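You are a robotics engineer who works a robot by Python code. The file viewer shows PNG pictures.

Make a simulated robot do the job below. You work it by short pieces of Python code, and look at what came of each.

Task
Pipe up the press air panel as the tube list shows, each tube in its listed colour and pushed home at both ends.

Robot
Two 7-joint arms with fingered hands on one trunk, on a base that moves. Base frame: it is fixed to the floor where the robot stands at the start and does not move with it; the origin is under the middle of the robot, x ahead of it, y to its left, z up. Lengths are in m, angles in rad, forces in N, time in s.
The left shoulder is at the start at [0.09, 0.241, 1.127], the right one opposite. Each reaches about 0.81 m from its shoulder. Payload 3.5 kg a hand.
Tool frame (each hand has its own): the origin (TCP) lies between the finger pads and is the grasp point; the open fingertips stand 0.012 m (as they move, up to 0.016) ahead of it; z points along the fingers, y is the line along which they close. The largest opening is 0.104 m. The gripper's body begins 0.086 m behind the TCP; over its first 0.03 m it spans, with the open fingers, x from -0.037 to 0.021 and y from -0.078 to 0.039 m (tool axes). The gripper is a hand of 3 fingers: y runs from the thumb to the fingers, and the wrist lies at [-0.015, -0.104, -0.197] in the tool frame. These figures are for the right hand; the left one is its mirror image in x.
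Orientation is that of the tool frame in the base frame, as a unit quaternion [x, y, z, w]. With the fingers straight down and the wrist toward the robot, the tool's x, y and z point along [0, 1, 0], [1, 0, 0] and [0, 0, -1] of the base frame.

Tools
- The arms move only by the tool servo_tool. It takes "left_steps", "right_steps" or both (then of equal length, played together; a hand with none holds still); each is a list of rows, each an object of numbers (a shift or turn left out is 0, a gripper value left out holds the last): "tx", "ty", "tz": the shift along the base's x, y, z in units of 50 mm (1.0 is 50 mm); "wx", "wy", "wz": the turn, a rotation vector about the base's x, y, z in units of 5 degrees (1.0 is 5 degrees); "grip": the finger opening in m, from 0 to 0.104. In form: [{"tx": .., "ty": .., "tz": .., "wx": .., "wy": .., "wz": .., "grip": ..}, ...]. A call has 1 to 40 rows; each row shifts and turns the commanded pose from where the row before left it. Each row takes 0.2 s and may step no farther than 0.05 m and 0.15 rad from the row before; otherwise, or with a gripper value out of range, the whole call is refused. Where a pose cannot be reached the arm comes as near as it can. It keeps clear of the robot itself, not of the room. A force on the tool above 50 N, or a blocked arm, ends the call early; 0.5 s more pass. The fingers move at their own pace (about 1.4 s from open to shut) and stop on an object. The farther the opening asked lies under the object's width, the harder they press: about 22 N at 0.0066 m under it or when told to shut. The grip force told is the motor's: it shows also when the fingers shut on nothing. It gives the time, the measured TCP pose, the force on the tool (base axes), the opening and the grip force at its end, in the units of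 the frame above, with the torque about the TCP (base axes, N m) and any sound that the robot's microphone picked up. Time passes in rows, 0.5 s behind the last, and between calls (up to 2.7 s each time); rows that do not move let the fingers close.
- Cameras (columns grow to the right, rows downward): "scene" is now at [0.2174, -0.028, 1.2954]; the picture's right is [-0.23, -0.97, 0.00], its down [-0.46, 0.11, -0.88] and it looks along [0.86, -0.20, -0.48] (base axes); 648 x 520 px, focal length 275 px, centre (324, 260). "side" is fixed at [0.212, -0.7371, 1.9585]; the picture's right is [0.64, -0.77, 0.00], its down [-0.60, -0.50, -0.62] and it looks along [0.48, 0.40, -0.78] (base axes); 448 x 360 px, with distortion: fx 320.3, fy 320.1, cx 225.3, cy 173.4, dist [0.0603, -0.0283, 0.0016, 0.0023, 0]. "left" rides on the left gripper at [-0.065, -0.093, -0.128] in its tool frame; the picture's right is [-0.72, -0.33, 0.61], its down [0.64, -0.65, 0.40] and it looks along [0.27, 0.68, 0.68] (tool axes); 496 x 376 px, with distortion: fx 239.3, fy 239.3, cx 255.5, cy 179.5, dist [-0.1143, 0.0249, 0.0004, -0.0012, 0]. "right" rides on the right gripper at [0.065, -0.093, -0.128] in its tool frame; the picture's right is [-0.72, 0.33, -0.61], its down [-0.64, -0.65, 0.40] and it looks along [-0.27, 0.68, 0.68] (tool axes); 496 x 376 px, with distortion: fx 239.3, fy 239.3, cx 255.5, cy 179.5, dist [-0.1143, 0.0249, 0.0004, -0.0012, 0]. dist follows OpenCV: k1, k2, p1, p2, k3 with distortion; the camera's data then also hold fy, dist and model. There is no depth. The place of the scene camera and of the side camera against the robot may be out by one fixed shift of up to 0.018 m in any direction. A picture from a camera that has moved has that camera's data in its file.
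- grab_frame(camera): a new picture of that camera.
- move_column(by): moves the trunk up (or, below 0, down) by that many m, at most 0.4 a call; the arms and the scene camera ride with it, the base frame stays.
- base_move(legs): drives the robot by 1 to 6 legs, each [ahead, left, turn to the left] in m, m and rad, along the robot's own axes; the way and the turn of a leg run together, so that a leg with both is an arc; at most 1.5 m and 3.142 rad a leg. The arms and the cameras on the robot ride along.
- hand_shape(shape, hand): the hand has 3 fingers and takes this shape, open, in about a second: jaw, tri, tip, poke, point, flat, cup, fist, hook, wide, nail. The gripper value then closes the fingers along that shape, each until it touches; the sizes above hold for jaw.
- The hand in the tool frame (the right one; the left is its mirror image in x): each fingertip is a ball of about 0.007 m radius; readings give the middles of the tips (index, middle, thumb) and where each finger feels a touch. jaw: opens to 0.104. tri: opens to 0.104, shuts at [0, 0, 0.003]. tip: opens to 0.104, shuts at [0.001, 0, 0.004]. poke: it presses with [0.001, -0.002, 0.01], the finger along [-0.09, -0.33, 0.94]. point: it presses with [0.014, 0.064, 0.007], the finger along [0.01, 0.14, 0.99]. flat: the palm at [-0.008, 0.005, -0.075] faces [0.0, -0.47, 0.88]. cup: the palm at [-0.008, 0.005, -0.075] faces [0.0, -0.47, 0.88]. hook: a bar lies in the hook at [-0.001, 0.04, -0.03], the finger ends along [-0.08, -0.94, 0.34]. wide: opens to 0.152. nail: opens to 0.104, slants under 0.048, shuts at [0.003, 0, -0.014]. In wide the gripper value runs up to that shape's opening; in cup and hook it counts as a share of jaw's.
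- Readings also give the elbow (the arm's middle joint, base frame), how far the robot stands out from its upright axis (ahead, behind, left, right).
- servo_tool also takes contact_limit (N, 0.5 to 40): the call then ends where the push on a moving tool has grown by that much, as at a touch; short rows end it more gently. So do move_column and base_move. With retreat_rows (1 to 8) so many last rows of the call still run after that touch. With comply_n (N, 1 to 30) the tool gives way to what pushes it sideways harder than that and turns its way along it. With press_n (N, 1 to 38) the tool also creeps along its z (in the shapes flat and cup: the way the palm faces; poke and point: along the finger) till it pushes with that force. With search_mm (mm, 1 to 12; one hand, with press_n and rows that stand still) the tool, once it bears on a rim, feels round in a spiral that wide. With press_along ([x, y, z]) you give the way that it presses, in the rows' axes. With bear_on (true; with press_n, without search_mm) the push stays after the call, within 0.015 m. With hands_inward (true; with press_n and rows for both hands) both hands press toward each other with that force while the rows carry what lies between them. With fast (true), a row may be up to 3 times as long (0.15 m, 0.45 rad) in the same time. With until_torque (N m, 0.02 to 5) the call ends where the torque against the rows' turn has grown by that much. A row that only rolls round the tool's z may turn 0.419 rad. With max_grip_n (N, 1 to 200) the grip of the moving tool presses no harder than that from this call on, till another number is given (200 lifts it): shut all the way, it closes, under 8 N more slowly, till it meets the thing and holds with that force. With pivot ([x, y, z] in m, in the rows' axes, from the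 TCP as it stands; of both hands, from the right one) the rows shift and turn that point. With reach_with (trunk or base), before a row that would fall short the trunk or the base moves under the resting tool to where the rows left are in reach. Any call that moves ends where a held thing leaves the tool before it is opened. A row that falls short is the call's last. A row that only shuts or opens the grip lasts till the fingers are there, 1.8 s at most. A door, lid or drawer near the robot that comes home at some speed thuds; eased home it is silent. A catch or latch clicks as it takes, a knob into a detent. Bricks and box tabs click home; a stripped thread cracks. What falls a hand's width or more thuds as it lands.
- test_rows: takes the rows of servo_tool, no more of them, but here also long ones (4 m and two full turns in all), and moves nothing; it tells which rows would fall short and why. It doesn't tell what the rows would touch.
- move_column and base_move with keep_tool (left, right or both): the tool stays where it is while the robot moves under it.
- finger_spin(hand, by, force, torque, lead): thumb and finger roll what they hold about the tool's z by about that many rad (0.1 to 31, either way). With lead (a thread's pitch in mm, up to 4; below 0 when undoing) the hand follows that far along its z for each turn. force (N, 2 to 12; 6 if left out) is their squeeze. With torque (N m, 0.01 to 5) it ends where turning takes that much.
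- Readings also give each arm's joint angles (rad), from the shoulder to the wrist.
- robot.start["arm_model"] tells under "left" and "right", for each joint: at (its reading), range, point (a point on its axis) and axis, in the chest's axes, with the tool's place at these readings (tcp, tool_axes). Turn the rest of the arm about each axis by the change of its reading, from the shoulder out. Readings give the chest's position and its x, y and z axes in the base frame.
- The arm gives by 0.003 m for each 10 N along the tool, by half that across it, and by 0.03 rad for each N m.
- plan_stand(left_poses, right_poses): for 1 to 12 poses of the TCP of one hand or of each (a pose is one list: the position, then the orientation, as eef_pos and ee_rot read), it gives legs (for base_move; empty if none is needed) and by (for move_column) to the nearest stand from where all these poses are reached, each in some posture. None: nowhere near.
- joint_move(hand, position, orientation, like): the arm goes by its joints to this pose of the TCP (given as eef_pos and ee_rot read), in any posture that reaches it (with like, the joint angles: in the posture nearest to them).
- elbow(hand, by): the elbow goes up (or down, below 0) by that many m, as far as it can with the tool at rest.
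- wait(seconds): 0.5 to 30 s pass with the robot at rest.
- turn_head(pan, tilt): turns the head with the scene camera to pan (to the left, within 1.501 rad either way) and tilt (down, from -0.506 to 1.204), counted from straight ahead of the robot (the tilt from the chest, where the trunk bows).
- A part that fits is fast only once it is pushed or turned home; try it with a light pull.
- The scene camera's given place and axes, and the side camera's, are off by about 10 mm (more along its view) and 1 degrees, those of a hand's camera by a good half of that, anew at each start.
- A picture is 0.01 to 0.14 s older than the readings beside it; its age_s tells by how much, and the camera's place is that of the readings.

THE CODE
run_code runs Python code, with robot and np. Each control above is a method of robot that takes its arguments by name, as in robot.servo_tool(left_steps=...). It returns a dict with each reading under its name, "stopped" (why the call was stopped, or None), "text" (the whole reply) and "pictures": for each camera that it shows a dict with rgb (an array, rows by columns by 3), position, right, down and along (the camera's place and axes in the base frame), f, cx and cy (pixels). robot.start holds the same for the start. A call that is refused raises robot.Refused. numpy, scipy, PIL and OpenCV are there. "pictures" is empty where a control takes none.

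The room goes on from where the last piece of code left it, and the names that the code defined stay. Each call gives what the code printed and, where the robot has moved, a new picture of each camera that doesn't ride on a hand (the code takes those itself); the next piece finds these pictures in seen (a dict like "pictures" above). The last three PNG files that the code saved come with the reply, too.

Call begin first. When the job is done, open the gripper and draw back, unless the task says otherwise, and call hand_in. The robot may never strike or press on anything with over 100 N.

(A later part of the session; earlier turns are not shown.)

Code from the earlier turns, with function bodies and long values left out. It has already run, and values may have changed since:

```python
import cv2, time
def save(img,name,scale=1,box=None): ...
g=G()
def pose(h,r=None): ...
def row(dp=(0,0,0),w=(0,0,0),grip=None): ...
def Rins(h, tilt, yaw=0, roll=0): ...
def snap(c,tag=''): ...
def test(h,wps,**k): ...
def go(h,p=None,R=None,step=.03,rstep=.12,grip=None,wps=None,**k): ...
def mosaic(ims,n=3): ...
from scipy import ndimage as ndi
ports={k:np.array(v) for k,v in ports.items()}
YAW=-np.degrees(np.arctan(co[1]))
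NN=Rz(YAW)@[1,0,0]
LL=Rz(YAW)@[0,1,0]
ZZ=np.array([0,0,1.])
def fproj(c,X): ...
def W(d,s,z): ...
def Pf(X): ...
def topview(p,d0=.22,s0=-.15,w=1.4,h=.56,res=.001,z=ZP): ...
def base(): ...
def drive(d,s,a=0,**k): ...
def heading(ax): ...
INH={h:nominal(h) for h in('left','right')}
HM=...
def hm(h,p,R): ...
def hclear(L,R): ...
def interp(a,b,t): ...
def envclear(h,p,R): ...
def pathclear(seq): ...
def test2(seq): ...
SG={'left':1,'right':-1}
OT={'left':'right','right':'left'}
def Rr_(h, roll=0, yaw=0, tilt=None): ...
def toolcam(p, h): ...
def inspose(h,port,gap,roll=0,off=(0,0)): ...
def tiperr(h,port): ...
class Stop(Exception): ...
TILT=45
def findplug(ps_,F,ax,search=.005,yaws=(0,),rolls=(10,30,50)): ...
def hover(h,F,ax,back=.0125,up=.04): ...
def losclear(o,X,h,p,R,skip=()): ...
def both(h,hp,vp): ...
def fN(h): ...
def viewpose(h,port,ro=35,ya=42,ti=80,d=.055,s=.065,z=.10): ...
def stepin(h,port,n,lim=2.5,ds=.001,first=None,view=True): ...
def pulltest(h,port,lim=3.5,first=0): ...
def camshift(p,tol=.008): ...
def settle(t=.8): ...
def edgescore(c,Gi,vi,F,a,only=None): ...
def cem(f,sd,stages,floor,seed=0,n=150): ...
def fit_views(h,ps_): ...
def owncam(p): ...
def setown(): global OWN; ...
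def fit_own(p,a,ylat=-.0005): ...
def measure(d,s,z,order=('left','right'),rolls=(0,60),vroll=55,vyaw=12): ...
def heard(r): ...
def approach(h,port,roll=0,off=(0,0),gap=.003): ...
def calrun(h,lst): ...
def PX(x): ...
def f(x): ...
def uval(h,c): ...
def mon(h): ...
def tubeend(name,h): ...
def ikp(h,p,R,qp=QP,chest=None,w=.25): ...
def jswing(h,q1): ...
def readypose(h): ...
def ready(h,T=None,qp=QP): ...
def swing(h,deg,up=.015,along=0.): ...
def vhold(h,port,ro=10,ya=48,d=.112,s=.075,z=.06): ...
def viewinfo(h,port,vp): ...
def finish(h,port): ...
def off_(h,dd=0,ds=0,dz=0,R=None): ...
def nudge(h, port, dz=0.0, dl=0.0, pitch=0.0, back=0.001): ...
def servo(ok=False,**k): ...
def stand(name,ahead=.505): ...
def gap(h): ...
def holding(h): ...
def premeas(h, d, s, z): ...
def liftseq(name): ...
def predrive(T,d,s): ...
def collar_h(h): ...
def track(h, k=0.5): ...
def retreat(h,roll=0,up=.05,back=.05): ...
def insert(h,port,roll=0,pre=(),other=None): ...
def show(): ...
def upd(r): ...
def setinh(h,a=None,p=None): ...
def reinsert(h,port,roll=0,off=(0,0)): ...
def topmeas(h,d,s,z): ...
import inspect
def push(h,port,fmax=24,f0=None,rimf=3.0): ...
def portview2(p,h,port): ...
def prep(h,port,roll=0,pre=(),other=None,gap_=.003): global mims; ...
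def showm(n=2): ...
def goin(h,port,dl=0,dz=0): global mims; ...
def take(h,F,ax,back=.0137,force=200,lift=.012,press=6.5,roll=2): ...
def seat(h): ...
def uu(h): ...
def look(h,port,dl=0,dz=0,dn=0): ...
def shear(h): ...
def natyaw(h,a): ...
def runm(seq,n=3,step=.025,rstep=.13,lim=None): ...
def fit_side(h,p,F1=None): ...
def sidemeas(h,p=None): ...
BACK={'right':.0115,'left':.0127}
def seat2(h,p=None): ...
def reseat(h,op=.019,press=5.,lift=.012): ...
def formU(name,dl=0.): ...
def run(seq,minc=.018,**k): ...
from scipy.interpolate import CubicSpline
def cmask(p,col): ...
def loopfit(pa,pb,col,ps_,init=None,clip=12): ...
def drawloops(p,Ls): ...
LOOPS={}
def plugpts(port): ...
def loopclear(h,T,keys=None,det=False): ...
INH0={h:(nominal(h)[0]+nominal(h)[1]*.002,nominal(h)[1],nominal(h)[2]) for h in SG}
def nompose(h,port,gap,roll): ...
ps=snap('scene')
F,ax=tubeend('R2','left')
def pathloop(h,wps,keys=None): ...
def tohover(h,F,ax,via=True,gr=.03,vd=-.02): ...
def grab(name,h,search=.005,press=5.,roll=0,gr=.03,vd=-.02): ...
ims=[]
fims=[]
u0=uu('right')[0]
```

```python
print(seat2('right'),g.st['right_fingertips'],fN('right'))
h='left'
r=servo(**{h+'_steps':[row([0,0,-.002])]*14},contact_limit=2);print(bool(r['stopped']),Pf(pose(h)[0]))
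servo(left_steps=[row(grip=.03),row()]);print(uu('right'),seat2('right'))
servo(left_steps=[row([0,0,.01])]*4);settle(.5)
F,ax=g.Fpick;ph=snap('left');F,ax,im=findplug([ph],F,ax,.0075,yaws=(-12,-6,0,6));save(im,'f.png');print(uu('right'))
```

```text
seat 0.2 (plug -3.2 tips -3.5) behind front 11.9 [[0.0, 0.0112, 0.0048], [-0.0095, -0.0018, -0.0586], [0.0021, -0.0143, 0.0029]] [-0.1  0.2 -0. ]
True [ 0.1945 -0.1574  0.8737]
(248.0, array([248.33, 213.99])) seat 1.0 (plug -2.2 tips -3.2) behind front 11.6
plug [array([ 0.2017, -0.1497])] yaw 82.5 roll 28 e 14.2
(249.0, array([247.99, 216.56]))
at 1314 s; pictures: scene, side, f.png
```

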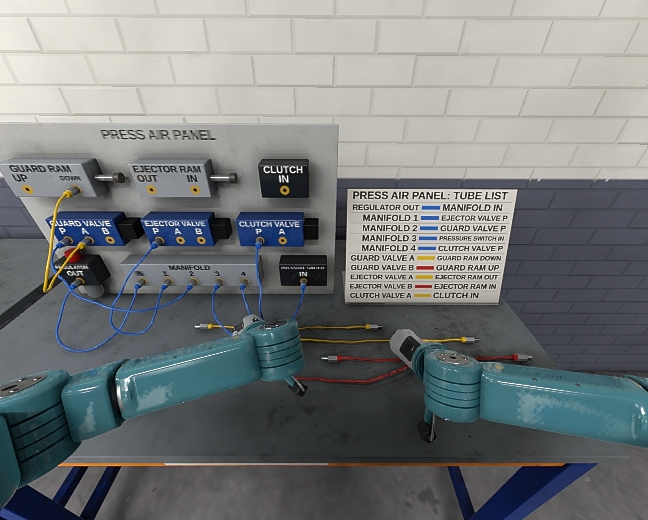

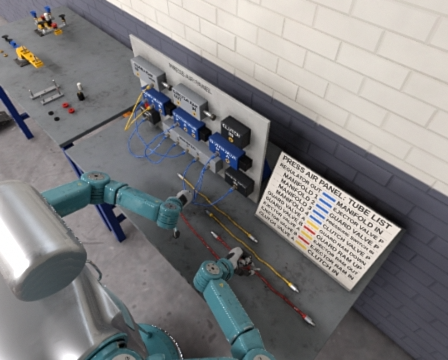

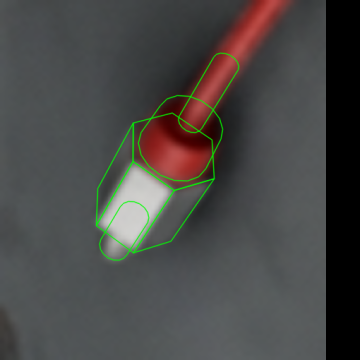

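```python
ims=[]
print(loopclear('left',hover('left',F,ax,up=0),['M3','M4']))
take('left',F,ax,back=.0112,press=4.5,roll=0);settle(.5);print('shear',shear('left'),uu('left'),seat2('left'),uu('right'))
save(mosaic(ims,4),'o.png')
```

```text
{'M3': 23, 'M4': 17, 'plug': 141}
touch at [ 0.3 -0.4 -1.4] True [None, None, [-0.0025, -0.0272, 0.0125]]
pressed [ 0.2 -0.8  3.7] [None, None, [-0.0027, -0.0258, 0.012]] [[-0.0003, 0.0216, 0.0031], [0.0098, -0.0032, -0.0472], [0.0016, -0.0235, 0.0027]]
[-0.2 -0.3  4.1] [[0.0001, 0.0099, 0.0058], None, [0.0001, -0.0056, 0.0025]] [[-0.0005, 0.0128, 0.0036], [0.0098, -0.0037, -0.0497], [-0.0002, -0.0112, 0.003]]
   left t 1320.6 collar [268.44 216.56] u 269.7 gf 21.7 w 0.0088
   left t 1322.1 collar [269.89 213.94] u 272.4 gf 10.2 w 0.0071
[[-0.0009, 0.0087, 0.004], None, [0.0003, -0.0072, 0.0032]] [[-0.0021, 0.013, 0.0043], [0.009, -0.0024, -0.0587], [0.0001, -0.0118, 0.0029]]
shear 2.2 (None, None) seat 0.9 (plug -2.3 tips -3.3) behind front 15.3 (248.9, array([248.41, 215.58]))
at 1323 s; pictures: scene, side, o.png
```

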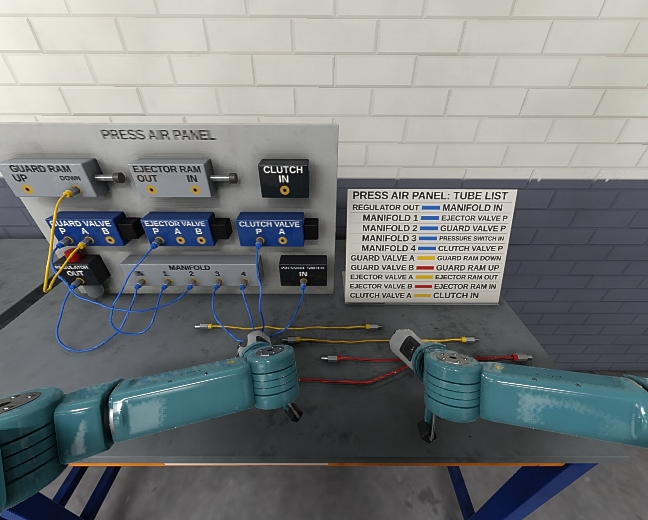

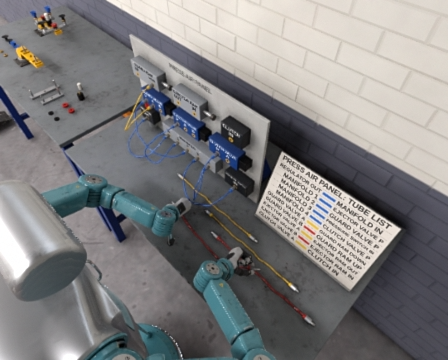

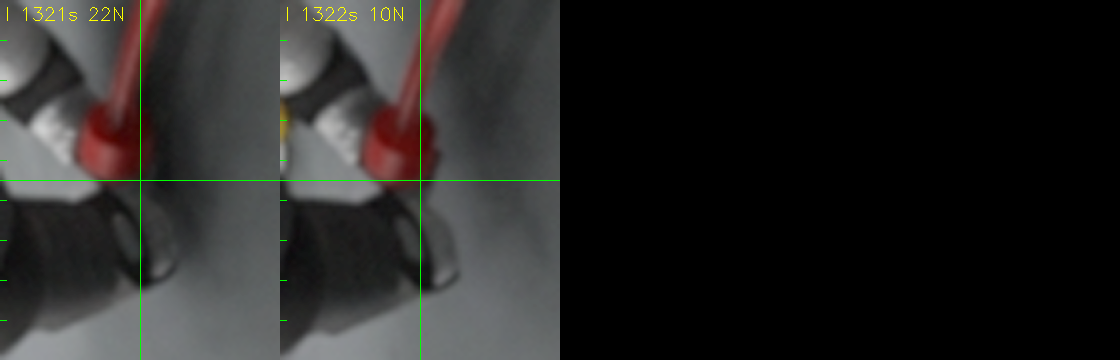

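```python
def collar(p,col='B'):
    h=p['cam'];x0=215 if h=='right' else 245;I=p['rgb'][200:240,x0:x0+55].astype(float)
    S_=I.sum(2)+20
    k={'B':(I[...,2]-I[...,0])/S_,'R':(I[...,0]-I[...,1])/S_,'Y':(I[...,0]-I[...,2])/S_}[col]
    k=cv2.resize(k,None,fx=4,fy=4,interpolation=cv2.INTER_CUBIC)
    for th in ((.5,.4,.3) if col!='R' else (.4,.3,.22)):
        m=ndi.binary_fill_holes(k>th*np.percentile(k,95))
        m=ndi.binary_opening(m,cv2.getStructuringElement(cv2.MORPH_ELLIPSE,(45,45)))
        if m.any():break
    if not m.any():return None
    yy,xx=np.nonzero(m);return np.array([(xx.mean()+.5)/4-.5+x0,(yy.mean()+.5)/4-.5+200]).round(2)
print([uu('left') for i in range(3)],uu('right'))
ULIM={'right':uu('right')[0]-3,'left':uu('left')[0]+3}
def runm(seq,n=3,step=.025,rstep=.13,lim=None,lc=3):
    lim=lim or ULIM
    t=test2(seq)
    if not t.startswith('every'): raise Stop(t)
    for i,h in enumerate(('left','right')):
        wps=[s_[i] for s_ in seq if s_[i] is not None]
        if wps:
            pl=pathloop(h,wps);c0=min(loopclear(h,pose(h)).values())
            if min(pl)<min(lc,c0-2): raise Stop('loops %s %s'%(h,pl))
    for L,R in seq:
        L0,R0=pose('left'),pose('right');L=L or L0;R=R or R0
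        for k in range(1,n+1):
            run([(interp(L0,L,k/n),interp(R0,R,k/n))],step=step,rstep=rstep)
            o=[]
            for h in('left','right'):
                if g.st[h+'_grip_force']<2: continue
                u,c=uu(h);o.append('%s %s/%s'%(h[0],u,shear(h)))
                if u is None or (u-lim[h])*SG[h]>0: print(o);raise Stop('creep '+h)
            print(' '.join(o),end=' | ')
        print()
ims=[];mims=[]
formU('R2',-.025)
sidemeas('left');mon('right');showm();print(g.st['left_fingertips'],seat2('right'))
```

```text
[(270.9, array([269.49, 216.11])), (270.9, array([269.47, 216.12])), (270.9, array([269.5 , 216.11]))] (249.1, array([248.65, 215.54]))
l 270.8/2.2 r 248.4/0.3 | l 271.3/2.2 r 248.5/0.3 | l 271.3/2.2 r 248.2/0.3 | l 271.8/-2.6 r 247.5/0.3 | 
l 271.0/-1.5 r 247.4/0.3 | l 271.3/0.4 r 247.1/0.3 | l 271.5/1.9 r 247.1/0.3 | 
l 270.8/2.9 r 247.0/0.3 | l 271.4/2.6 r 247.3/0.3 | l 271.6/2.6 r 247.7/0.3 | 
   left t 1334.2 collar [270.26 216.46] u 271.5 gf 9.6 w 0.007
ylat 0.0 left tip vs nominal (fwd,left,up) mm [ 1.2 -1.6  0.1] yaw -1.2 pitch up 0.0
[(array([-1.3, -1.8,  0.8]), 160), (array([-1.3, -1.8,  0.9]), 160), (array([-1.3, -1.8,  0.8]), 160)]
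left tip vs nominal (fwd,left,up) mm [-0.1 -1.3 -2. ] yaw 0.0 pitch up -0.8
ylat 0.0 left tip vs nominal (fwd,left,up) mm [ 1.3 -1.6 -0.4] yaw -1.1 pitch up -0.8
   right t 1334.2 collar [247.3  214.89] u 247.4 gf 9.8 w 0.0095
[[-0.002, 0.0132, 0.0046], [0.009, -0.0024, -0.0587], [0.0006, -0.0131, 0.0028]] seat -0.8 (plug -3.9 tips -3.1) behind front 13.1
at 1334 s; pictures: scene, side, m.png
```

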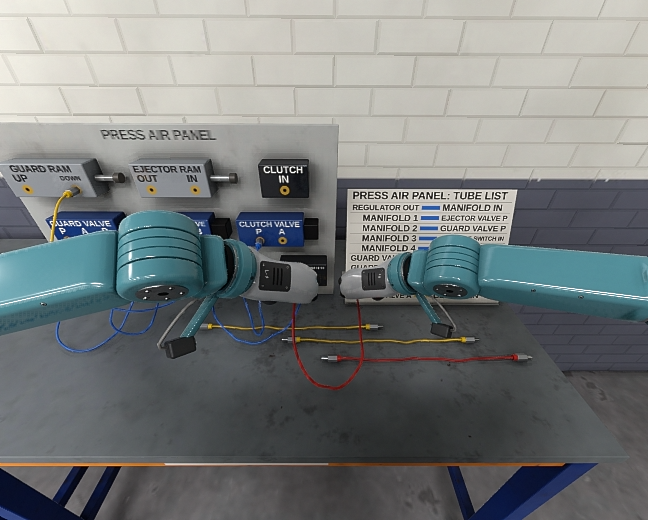

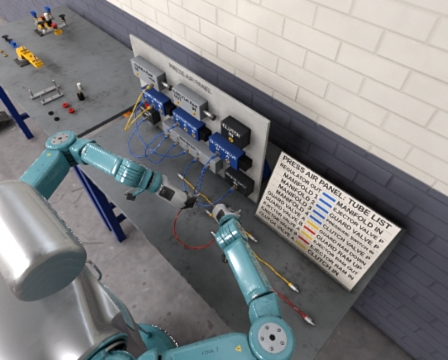

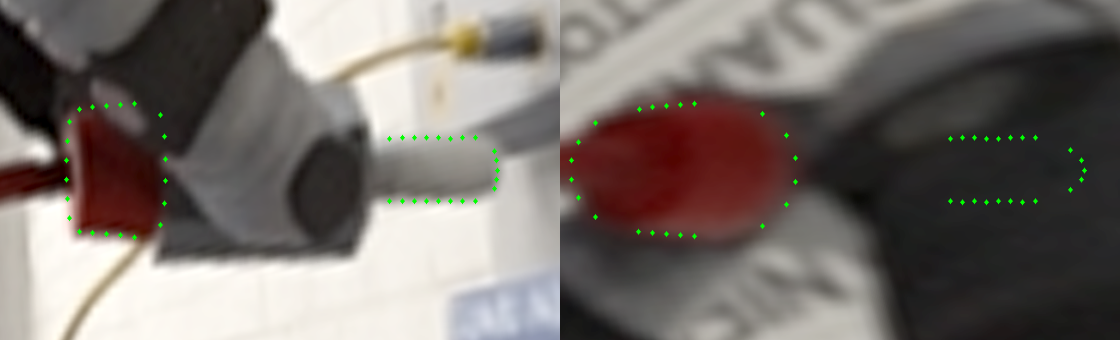

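```python
b=base();L,R=premeas('right',b[0]-.56,b[1]+.02,1.06);ULIM['right']=245.5
runm([((W(.2,-.30,1.10),Rr_('left',0,0)),(W(.19,-.45,1.09),Rr_('right',0,0))),(L,R)],2)
mims=[];sidemeas('right');showm();print(g.st['right_fingertips'],[seat('right')])
F,a,u=INH['right'];ft=np.array(g.st['right_fingertips']);m=(ft[0]+ft[2])/2;x=(m-F)-a*((m-F)@a);print('axis above tips',-x@u*1000,'behind',(F-m)@a*1000)
```

```text
l 271.8/1.0 r 247.5/0.3 | l 271.8/1.0 r 247.2/0.3 | 
l 271.8/1.0 r 247.9/1.3 | l 271.9/1.0 r 247.8/0.9 | 
   right t 1339.7 collar [247.28 214.19] u 247.1 gf 10.0 w 0.0091
ylat -0.6 right tip vs nominal (fwd,left,up) mm [ 1.2 -1.2 -2.3] yaw -3.5 pitch up 0.0
[(array([ 1. ,  1.8, -2.5]), 166), (array([ 1. ,  1.8, -2.5]), 166), (array([ 1. ,  1.8, -2.5]), 166)]
right tip vs nominal (fwd,left,up) mm [ 2.2 -0.4  0.4] yaw 0.0 pitch up 2.5
ylat -0.6 right tip vs nominal (fwd,left,up) mm [ 1.  -1.2 -0.5] yaw -3.4 pitch up 2.5
[[0.001, 0.0114, 0.005], [-0.0095, -0.0018, -0.0586], [0.0016, -0.0143, 0.0034]] [3.0]
axis above tips -0.1294116454165983 behind 13.817639425198696
at 1340 s; pictures: scene, side, m.png
```

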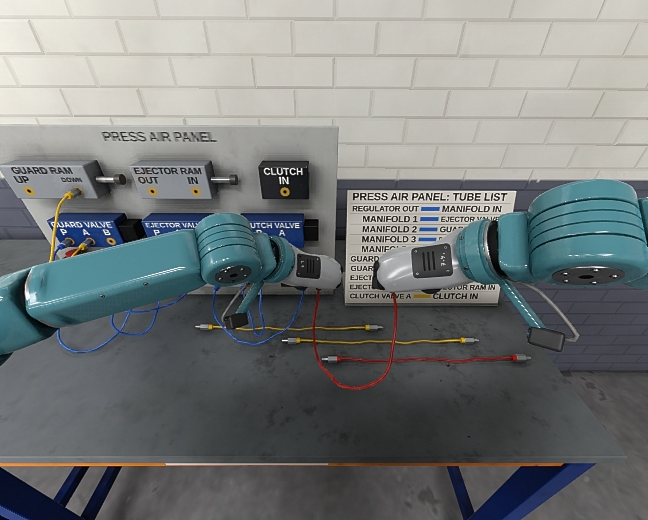

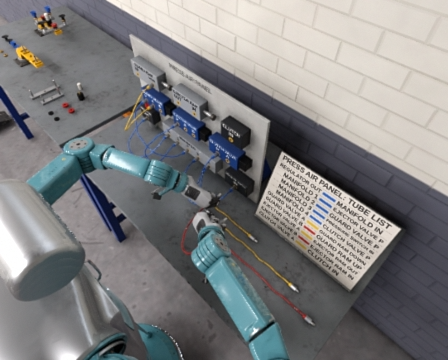

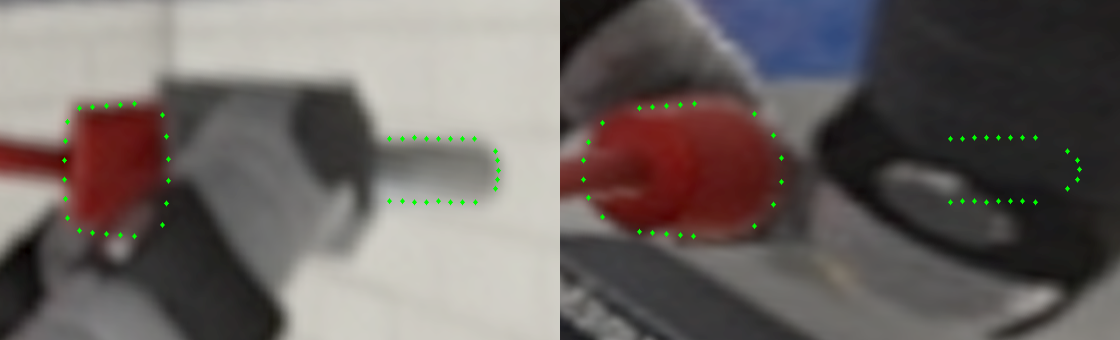

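```python
mims=[]
T=((W(.18,.275,1.26),Rr_('left',-10,0)),(W(.19,.11,1.25),Rr_('right',8,0)))
runm([predrive(T,.655,.18)],3)
drive(.70,.18);print(uu('left'),uu('right'))
drive(.655,.18)
runm([((W(.10,.268,1.215),Rr_('left',-12,0)),(W(.125,.10,1.235),Rr_('right',8,0)))],2)
prep('left','GUP',-12);print(uu('right'),shear('left'))
```

```text
l 273.1/0.2 r 245.6/1.1 | ['l 273.0/-0.3', 'r 244.6/-0.5']
Traceback (most recent call last):
  File "code164", line 3, in <module>
    runm([predrive(T,.655,.18)],3)
    ~~~~^^^^^^^^^^^^^^^^^^^^^^^^^^
  File "code162", line 31, in runm
    if u is None or (u-lim[h])*SG[h]>0: print(o);raise Stop('creep '+h)
                                                 ^^^^^^^^^^^^^^^^^^^^^^
Stop: creep right
at 1343 s; pictures: scene, side
```

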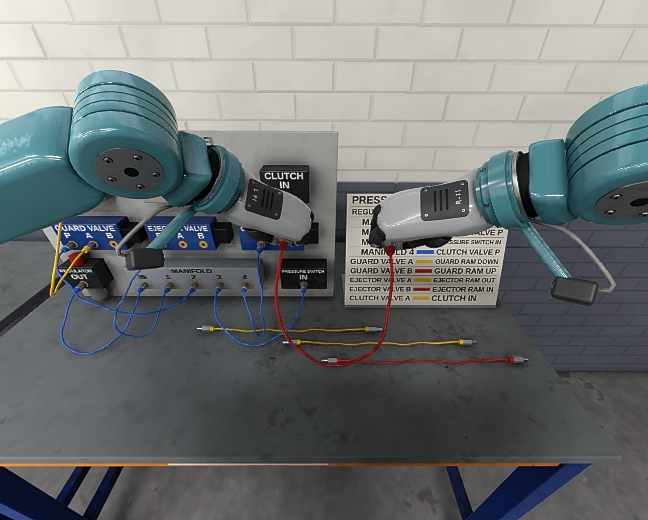

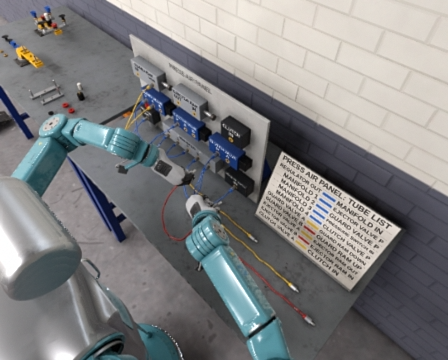

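```python
print(seat2('right'),g.st['right_fingertips'],g.st['right_touch'])
for i in range(3):
    servo(right_steps=[row(np.zeros(3),NN*np.radians(-7))]);print(uu('right'),shear('right'),gap('right'),uu('left'))
settle(.5);print(seat2('right'),uu('right'),g.st['right_fingertips'],g.st['right_touch'])
ims=[];mon('right');save(mosaic(ims,2),'o.png')
```

```text
seat -3.2 (plug -6.4 tips -3.2) behind front 15.9 [[0.0015, 0.0096, 0.0041], [-0.0095, -0.0018, -0.0586], [0.002, -0.011, 0.0014]] [[0.0023, 0.0066, 0.0042], None, [0.0024, -0.0087, 0.0032]]
(244.0, array([243.96, 214.69])) 0.6 0.022 (272.1, array([270.35, 215.44]))
(244.1, array([243.92, 214.88])) 0.6 0.022 (272.1, array([270.34, 215.5 ]))
(244.2, array([243.99, 215.03])) 0.6 0.022 (272.4, array([270.68, 215.51]))
seat -3.1 (plug -6.0 tips -2.9) behind front 15.0 (244.3, array([244.03, 215.12])) [[0.0016, 0.0101, 0.0041], [-0.0095, -0.0018, -0.0586], [0.0007, -0.0124, 0.0018]] [[0.0015, 0.0061, 0.0035], None, [0.0008, -0.0103, 0.0015]]
   right t 1349.9 collar [244.03 215.13] u 244.3 gf 9.8 w 0.011
at 1350 s; pictures: scene, side, o.png
```

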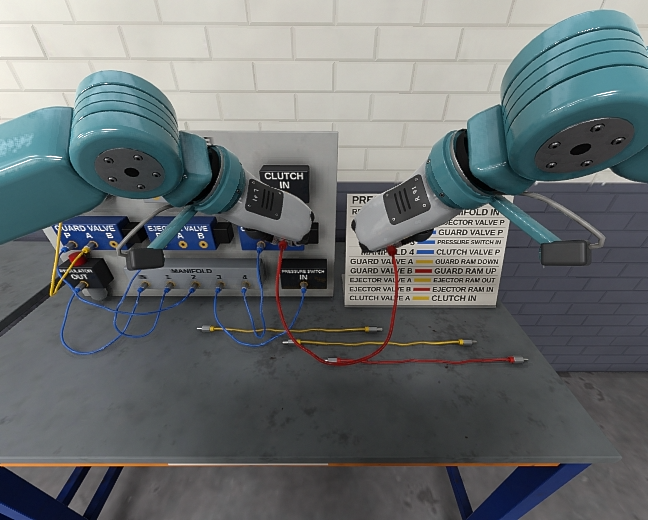

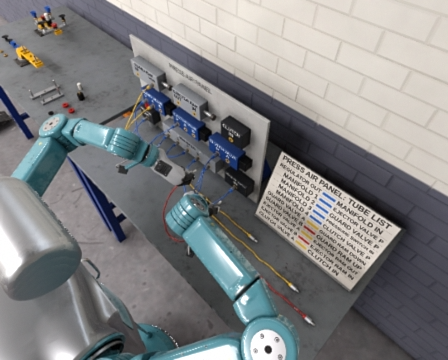

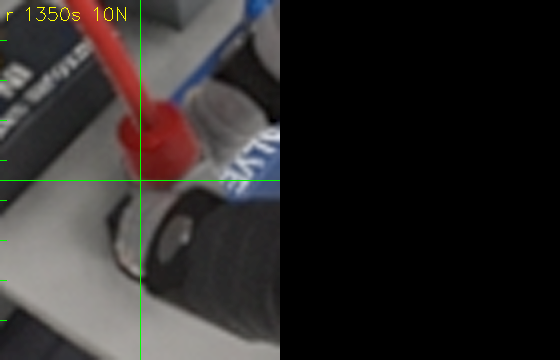

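```python
print(Pf(pose('left')[0]),Pf(pose('right')[0]))
ULIM={'right':240,'left':275}
runm([((W(.24,-.28,1.02),Rr_('left',-5,-8)),(W(.25,-.48,.97),Rr_('right',-16,-8))),((W(.245,-.27,.975),Rr_('left',0,-20)),(W(.26,-.52,.895),Rr_('right',-10,-25)))],4,step=.017,rstep=.08)
print(gap('right'))
```

```text
[ 0.204  -0.2886  1.1944] [ 0.2423 -0.434   1.2089]
l 272.5/1.1 r 244.3/0.9 | l 272.3/1.1 r 244.5/0.9 | l 272.4/1.1 r 244.5/0.9 | l 272.5/1.1 r 244.5/0.9 | 
l 272.5/1.1 r 244.4/0.9 | l 272.7/1.1 r 243.7/0.4 | l 272.9/1.1 r 243.6/0.4 | left off by 0.0036 0.004
l 272.8/1.1 r 243.6/0.4 | 
0.0224
at 1361 s; pictures: scene, side
```

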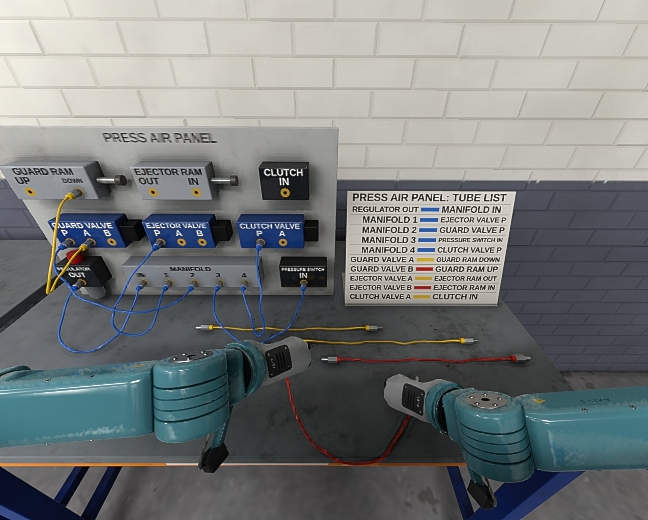

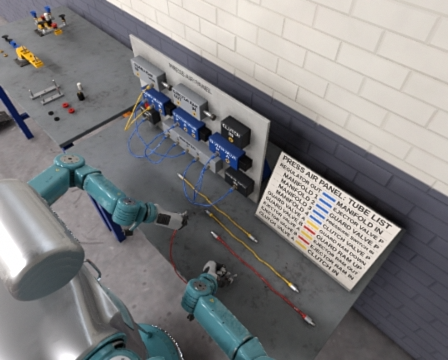

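```python
runm([(None,(W(.26,-.52,.884),Rr_('right',0,-25)))],1,step=.01,rstep=.06)
ims=[];reseat('right',op=.02);save(mosaic(ims,4),'o.png');print(uu('left'),gap('right'))
```

```text
l 272.9/1.1 r 243.6/0.4 | 
True [ 0.2581 -0.5198  0.8725]
[[-0.0003, 0.0181, 0.0038], [-0.0092, -0.0038, -0.0498], [-0.0001, -0.0183, 0.003]] [-0.2 -0.2  0.3]
pressed [-0.  -0.4  3.6] [[0.0035, 0.0191, 0.0132], None, [0.0017, -0.0208, 0.0122]] [[0.0005, 0.0166, 0.0041], [-0.0078, -0.0031, -0.0482], [-0.0009, -0.018, 0.0029]] [ 0.2594 -0.5203  0.8703]
[-0.9  0.8  5. ] [[0.0005, 0.0099, 0.0057], None, [0.0001, -0.0078, 0.0033]] [[0.0017, 0.0125, 0.0044], [-0.008, -0.004, -0.0519], [0.0002, -0.0118, 0.0024]]
   right t 1368.7 collar [249.61 213.83] u 249.2 gf 22.3 w 0.0084
   right t 1370.5 collar [249.11 215.27] u 249.5 gf 10.0 w 0.009
[[0.0001, 0.0066, 0.0043], None, [0.0003, -0.0081, 0.0031]] [[0.0017, 0.0125, 0.0044], [-0.0079, -0.0022, -0.0592], [-0.0009, -0.0133, 0.0037]] 2.6 seat 1.2 (plug -2.0 tips -3.1) behind front 12.7
(272.9, array([271.17, 215.59])) 0.0258
at 1371 s; pictures: scene, side, o.png
```

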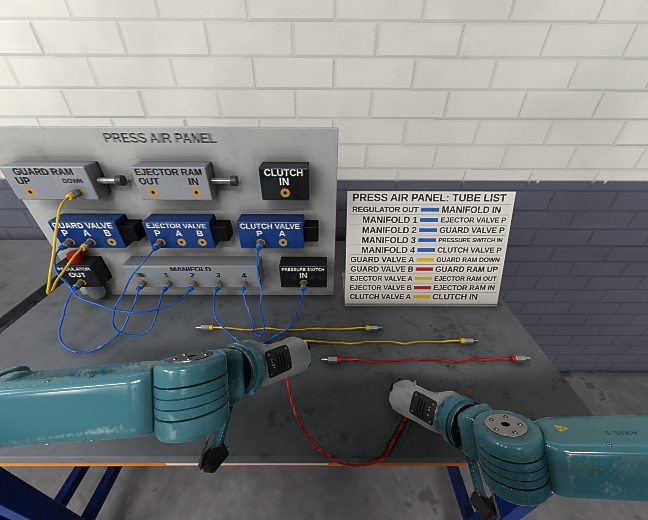

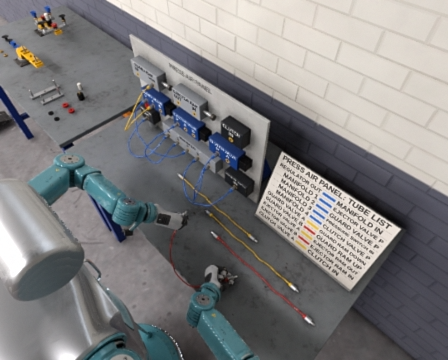

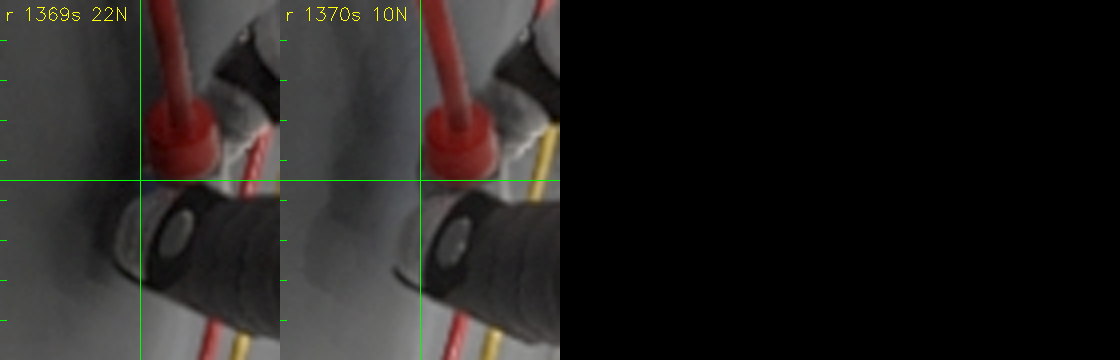

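```python
print(seat2('left'),gap('left'),g.st['left_fingertips'])
S=[]
for i in range(6):
    r=servo(left_steps=[row(-ZZ*.0005)]);S.append((seat('left'),gap('left')))
print(S,np.mean(S,0))
```

```text
seat 0.4 (plug -3.2 tips -3.6) behind front 15.0 0.026799999999999997 [[-0.002, 0.0132, 0.0046], [0.009, -0.0024, -0.0587], [-0.0009, -0.0136, 0.0027]]
[(0.6, np.float64(0.026799999999999997)), (1.7, np.float64(0.0267)), (-1.5, np.float64(0.026099999999999998)), (-2.4, np.float64(0.026099999999999998)), (-1.7, np.float64(0.026099999999999998)), (-1.5, np.float64(0.026099999999999998))] [-0.8     0.0263]
at 1373 s; pictures: scene, side
```

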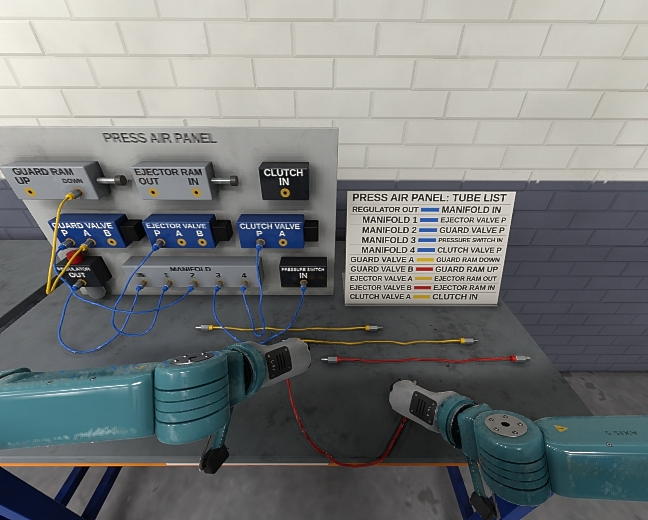

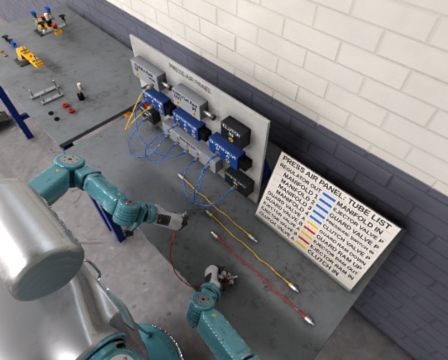

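```python
ULIM={'right':247.0,'left':275.3}
b=base();L,R=premeas('left',b[0]-.56,b[1]-.06,1.05)
runm([((W(.24,-.29,1.04),Rr_('left',0,-12)),(W(.21,-.48,.97),Rr_('right',0,-10))),(L,R)],3,step=.018,rstep=.1)
mims=[];sidemeas('left');showm()
T=((W(.18,.275,1.26),Rr_('left',-5,0)),(W(.18,.11,1.215),Rr_('right',0,0)))
runm([predrive(T,.655,.18)],4,step=.018,rstep=.1)
```

```text
l 271.4/0.2 r 249.4/2.6 | l 271.2/0.2 r 249.2/2.6 | l 271.2/0.2 r 249.4/2.6 | 
l 271.0/0.2 r 249.5/2.6 | l 271.0/0.2 r 249.2/2.6 | l 271.3/0.2 r 249.1/0.9 | 
   left t 1381.4 collar [269.68 215.83] u 271.3 gf 9.4 w 0.0073
ylat 0.8 left tip vs nominal (fwd,left,up) mm [ 2.4 -0.5 -0.3] yaw 2.5 pitch up 0.0
[(array([-0.1, -0.4, -1.2]), 152), (array([-0.1, -0.4, -1.2]), 152), (array([-0.1, -0.4, -1.2]), 152)]
left tip vs nominal (fwd,left,up) mm [ 2.3 -1.1 -0.3] yaw 0.0 pitch up 1.2
ylat 0.8 left tip vs nominal (fwd,left,up) mm [ 2.4 -0.6  0.5] yaw 2.4 pitch up 1.2
l 270.6/3.6 r 249.1/0.9 | l 272.0/1.7 r 249.2/0.9 | l 272.1/1.7 r 249.1/0.9 | l 273.3/-0.9 r 249.2/0.9 |
at 1387 s; pictures: scene, side, m.png
```

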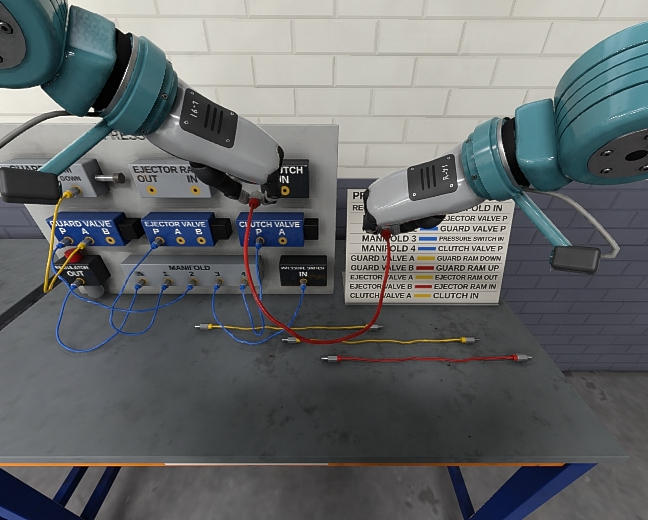

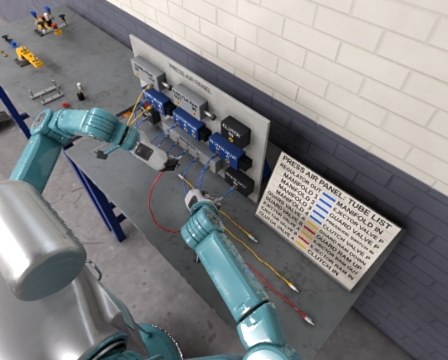

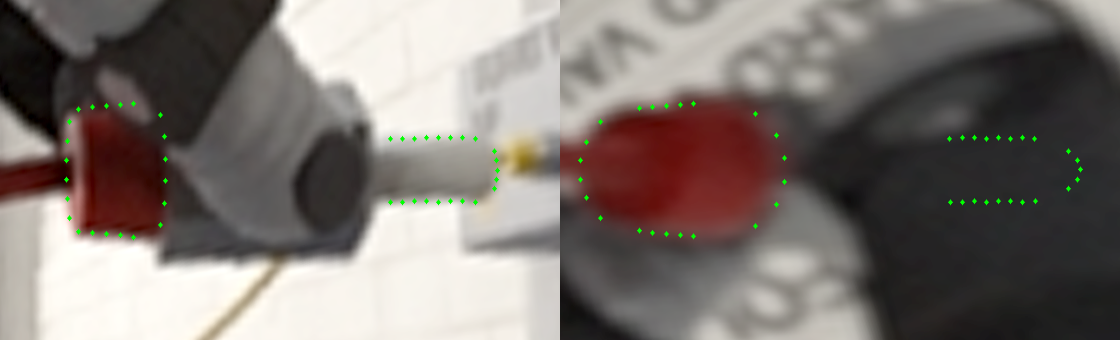

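```python
def prep(h,port,roll=0,pre=(),other=None,gap_=.003,off=None):
    off=off or {'left':(-.0003,-.0008),'right':(-.001,-.001)}[h]
    seq=list(pre)+[both(h,inspose(h,port,.014,roll),other)]
    t=test2(seq+[both(h,inspose(h,port,-.03,roll),None)]);print(pathclear(seq),t,[pathloop(k,[s_[i] for s_ in seq if s_[i] is not None]) for i,k in enumerate(('left','right'))])
    if not t.startswith('every'): raise Stop(t)
    run(seq,step=.02,rstep=.11);settle(.5);mims.append(setinh(h,natyaw(h,INH[h][1]),mon(h)));approach(h,port,roll,off,gap=gap_);settle(.5);print('F',fN(h),tiperr(h,port),shear(h))
    g.pv=snap(OT[h]);mims.append(portview2(g.pv,h,port));showm()
mims=[]
drive(.70,.18);print(uu('left'),uu('right'))
drive(.655,.18)
runm([((W(.10,.268,1.215),Rr_('left',-8,0)),(W(.125,.10,1.22),Rr_('right',0,0)))],2,step=.018)
prep('left','GUP',-8);print(uu('right'),shear('left'))
```

```text
base [0.7006 0.1796 0.1316]
(273.2, array([271.24, 215.07])) (249.2, array([249.41, 214.19]))
base [0.6542 0.1817 0.3034]
l 272.9/0.1 r 249.0/0.9 | l 273.2/0.1 r 248.7/3.0 | 
[[0.075 0.034 0.31  0.187]] every row is in reach
left  (3 rows) [[63], []]
   left t 1397.3 collar [271.46 214.22] u 273.8 gf 10.1 w 0.0075
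ylat 0.3 left tip vs nominal (fwd,left,up) mm [ 1.2  0.8 -0.8] yaw 4.6 pitch up 1.2
approach err [-0.4 -0.4  0.8] [0.5 0.6 0.3] [-0.2 -0.1]
F [-0.1 -0.2 -0.3] (array([ 3. , -1.1, -0.2]), array([-0.2, -0.1])) 0.7
(248.8, array([248.82, 214.58])) 0.7
at 1402 s; pictures: scene, side, m.png
```

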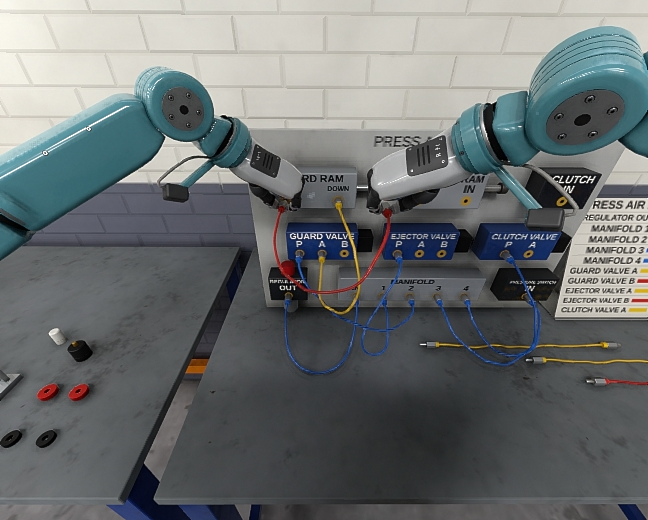

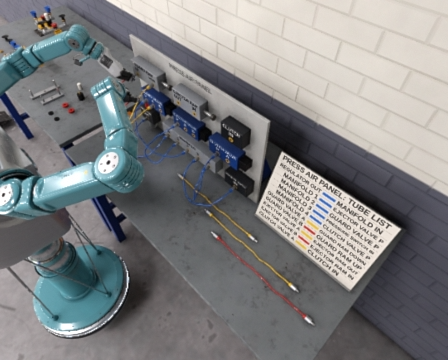

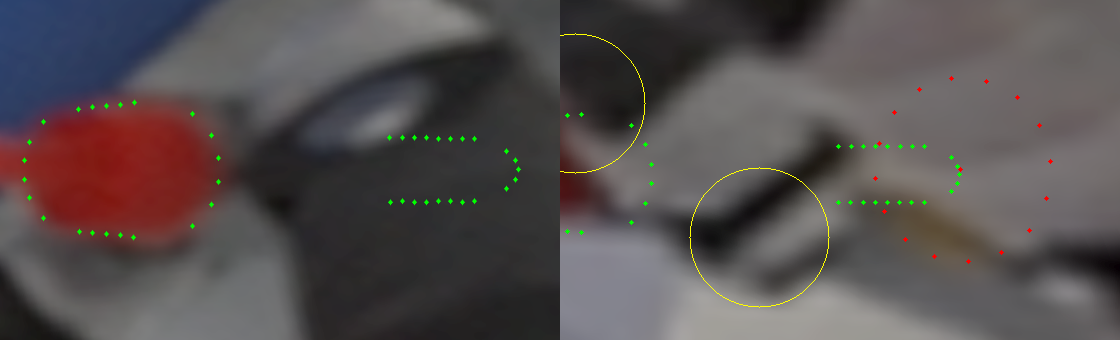

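```python
runm([(None,(W(.105,.105,1.26),Rr_('right',0,0)))],2,step=.015)
mims=[];look('left','GUP',0,0,.8);showm()
```

```text
l 273.1/0.7 r 249.0/1.8 | l 273.2/0.7 r 249.1/1.8 | 
[ 0.1 -0.1 -0.4] (array([ 3. , -0.9,  0.1]), array([-0.2, -0.1]))
at 1405 s; pictures: scene, side, m.png
```

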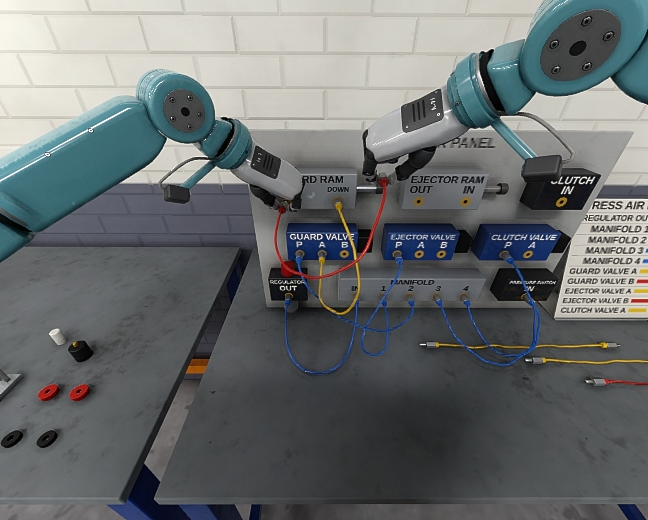

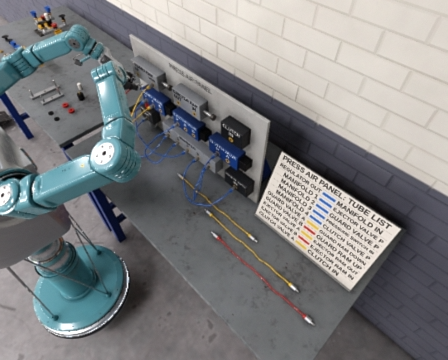

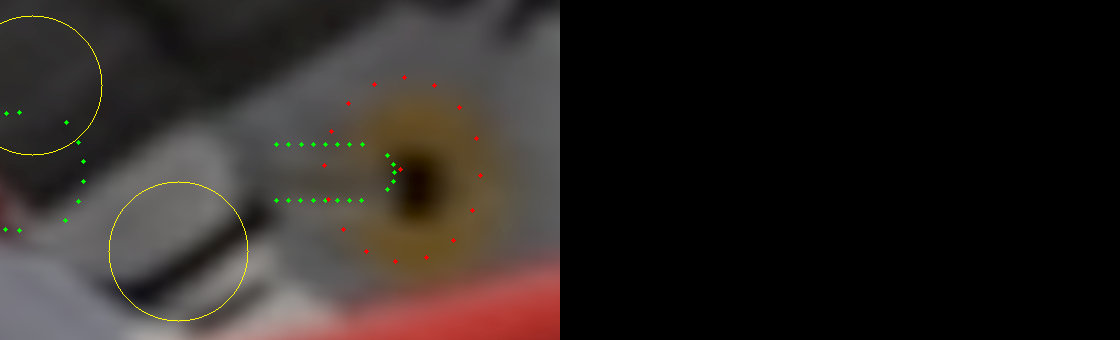

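```python
goin('left','GUP',-.9,-.4);showm();print(uu('right'))
```

```text
[ 1.5 -0.9 -1.5] [-0.2  0.5 -0.2] 10;  [-0.6 -0.4 -0.6] [0.1 0.3 0.1] 10;  [-0.2 -0.3 -0.4] [0.  0.  0.2] 10;  [-3.2 -0.6 -0.2] [ 0.1  0.6 -0. ] 10;  [-3.2 -0.8 -0.7] [ 0.5  0.9 -0.2] 9;  [-5.1 -1.3 -1.2] [ 1.8  0.6 -0.3] 10;  [-7.1 -1.6 -0.4] [ 3.   0.7 -0.3] 22;  [-10.   -1.   -0.4] [ 3.1  0.2 -0. ] 22;  [-9.8 -0.7 -2.3] [5.1 0.4 0.2] 22;  [-10.6  -1.3  -1.2] [ 8.5  1.1 -0.8] 22;  [-12.   -1.4  -0.5] [ 9.9  1.  -0.3] 22;  [-13.   -2.1  -0.1] [12.6  0.7 -0.9] 21;SOUND: heard: snap
  [-16.3  -0.6  -0.4] [11.1  0.9 -0.5] 22;
snap
eased [-14.9  -1.   -1.4] [ 2.  -0.9 -0.1]
pull [-14.5  -0.6  -2.9] [-1.2 -0.4  0.5]
pull [-14.   -0.3  -3.1] [-3.6 -0.7  0.3]
pull ok True
(248.6, array([248.65, 214.45]))
at 1422 s; pictures: scene, side, m.png
```

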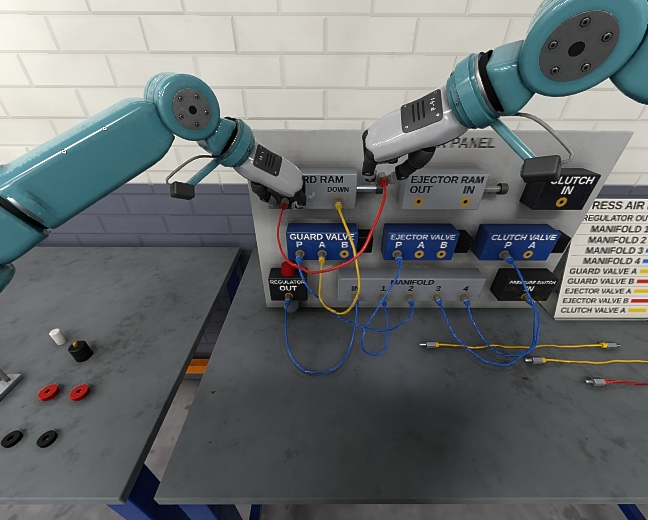

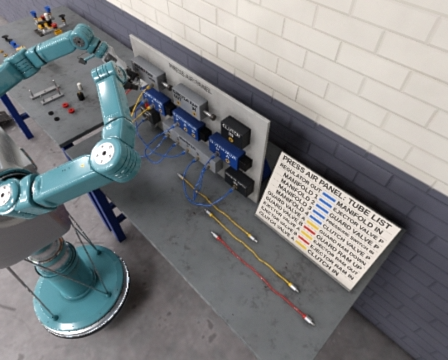

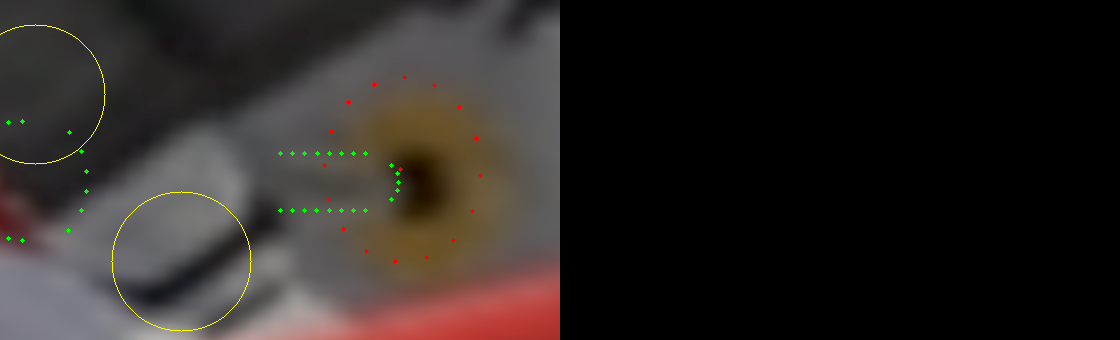

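```python
retreat('left',-8);print(uu('right'))
TC={h:toolcam(snap(h),h) for h in SG}
def camat(v,T):
    c=dict(TC[v]);p,R=T;c['position']=p+R@c['position']
    for k in('right','down','along'):c[k]=R@c[k]
    return c
def losclear(o,X,C,r):
    d=X-o;L=np.linalg.norm(d);d=d/L;t=np.clip((C-o)@d,0,L-.004);return float((np.linalg.norm(C-o-t[:,None]*d,axis=1)-r).min())
def findview(v,Ts,X,box,n=6000,extra=(),seed=0,elev=None,minang=48):
    h=OT[v];rng=np.random.default_rng(seed);out=[];Ah=hm(h,*Ts[0]);PP=np.vstack([plugpts(p) for p in g.done]);LP=np.vstack(list(LOOPS.values())+list(extra))
    lo,hi=np.array(box).T
    for x in lo+(hi-lo)*rng.random((n,6)):
        T=(W(*x[:3]),Rr_(v,x[3],x[4],x[5]));c=camat(v,T);w=c['position']-X;D=np.linalg.norm(w)
        ang=np.degrees(np.arccos(-w@NN/D));el=np.degrees(np.arctan2(w[2],abs(w@LL)))
        if ang<minang or ang>80 or -w@c['along']/D<.72: continue
        u=fproj(c,X[None])[0]
        if not(25<u[0]<470 and 25<u[1]<350):continue
        A=hm(v,*T)
        if losclear(c['position'],X,A[:14],HM[:14,3])<.008 or losclear(c['position'],X,Ah[:14],HM[:14,3])<.003 or losclear(c['position'],X,PP,.009)<.004 or losclear(c['position'],X,LP,.002)<.004:continue
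        e=envclear(v,*T)
        if e[0]<.016 or e[1]<.02 or min(hclear(*both(v,T,t)) for t in Ts)<.022:continue
        if (np.linalg.norm(A[:,None]-LP[None],axis=2)-HM[:,3:4]).min()<.014 or (np.linalg.norm(A[:,None]-PP[None],axis=2)-HM[:,3:4]).min()<.025:continue
        out.append((D+(0 if elev is None else .002*abs(el-elev)),D,ang,el,x,T))
    out.sort(key=lambda o:o[0]);return out
def predloop(A,B,mid):
    K=[0,.12,.5,.88,1];return CubicSpline(K,[A,A-NN*.043-ZZ*.008,mid,B-NN*.043-ZZ*.008,B])(np.linspace(0,1,50))
RED=predloop(ports['GUP']-NN*.029,ports['GB']-NN*.04,W(.175,.205,1.08))
Ts=[inspose('right','GB',gp,32) for gp in(.002,-.015,.015)]
VS=findview('left',Ts,ports['GB']-NN*.004,[(.03,.2),(.17,.42),(1.0,1.32),(-20,70),(-10,60),(40,100)],n=20000,extra=[RED])
print(len(VS))
for o in VS[:12]:print(np.round(o[1:4],3),np.round(o[4],3))
```

```text
(248.1, array([248.47, 213.89]))
3438
[  0.236  52.964 -22.594] [ 0.033  0.257  1.105 53.474 28.673 93.028]
[  0.24   48.515 -26.643] [ 0.032  0.267  1.087 58.473 14.595 85.844]
[  0.241  49.333 -26.186] [ 0.044  0.276  1.105 55.446 23.23  99.952]
[ 0.252 57.018 21.187] [ 0.059  0.214  1.221  3.229 22.188 97.059]
[ 0.255 78.604 31.694] [  0.071   0.188   1.219 -16.362  58.402  86.728]
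[ 0.26  54.104 33.811] [ 0.07   0.172  1.191 37.865 20.735 41.981]
[  0.262  54.569 -22.051] [ 0.038  0.274  1.088 61.433 30.828 86.175]
[  0.262  56.065 -23.987] [ 0.036  0.283  1.088 46.175 21.709 93.586]
[  0.263  53.641 -17.318] [ 0.045  0.27   1.102 67.619 36.945 83.667]
[  0.264  61.48  -21.789] [ 0.05   0.261  1.092 48.165 47.146 94.289]
[ 0.264 75.294 27.122] [  0.081   0.205   1.22  -18.418  52.359  95.608]
[ 0.265 73.617 29.028] [ 0.036  0.207  1.232  3.318 42.51  81.699]
at 1426 s; pictures: scene, side
```

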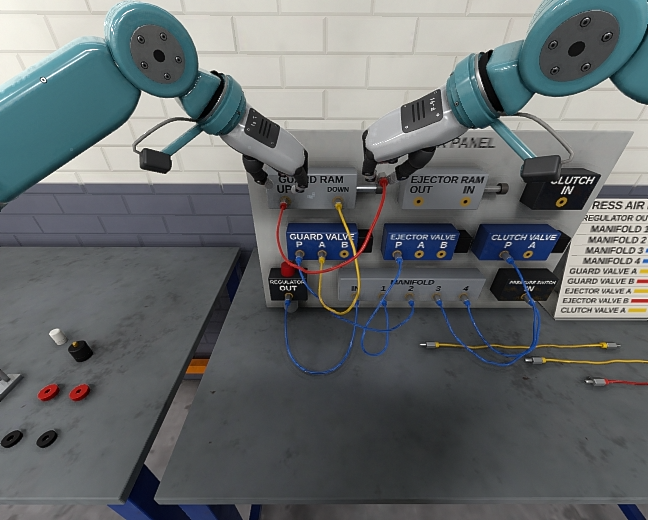

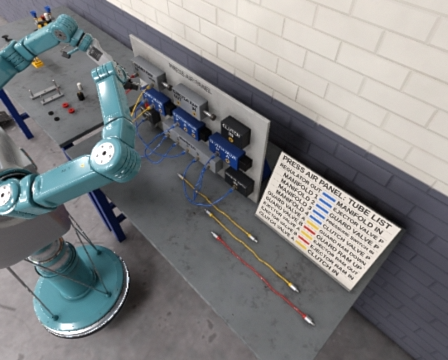

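```python
TR=(W(.17,.085,1.21),Rr_('right',8,0));F,a,u=INH0['right'];X=TR[0]+TR[1]@(F+a*.006)
src=inspect.getsource(findview).replace('minang=48','minang=48,maxang=80').replace('ang>80','ang>maxang');exec(src)
RED1=predloop(ports['GUP']-NN*.029,TR[0]-NN*.016,W(.235,.20,1.12))
VS1=findview('left',[TR],X,[(.05,.18),(.17,.30),(1.2,1.32),(0,50),(-10,40),(35,70)],n=6000,extra=[RED1],elev=0,minang=70,maxang=100)
for o in VS1[:6]:print(np.round(o[1:4],3),np.round(o[4],3),test2([(o[5],TR)])[:30])
```

```text
[ 0.181 70.085 -0.748] [ 0.066  0.179  1.266 40.623  2.518 65.878] every row is in reach
left  (5
[ 0.179 74.973  8.498] [ 0.05   0.171  1.281 37.098  1.831 61.685] every row is in reach
left  (5
[ 0.193 76.552 -3.057] [ 0.056  0.173  1.238 38.874  5.347 57.021] every row is in reach
left  (5
[ 0.198 74.601 -0.903] [ 0.066  0.177  1.254 37.77   7.917 62.076] every row is in reach
left  (5
[ 0.189 72.629 -6.008] [ 0.069  0.174  1.248 46.875  7.617 61.256] every row is in reach
left  (6
[ 0.193 72.147 -4.215] [ 0.065  0.172  1.22  31.009  1.815 55.871] every row is in reach
left  (4
at 1426 s; pictures: scene, side
```

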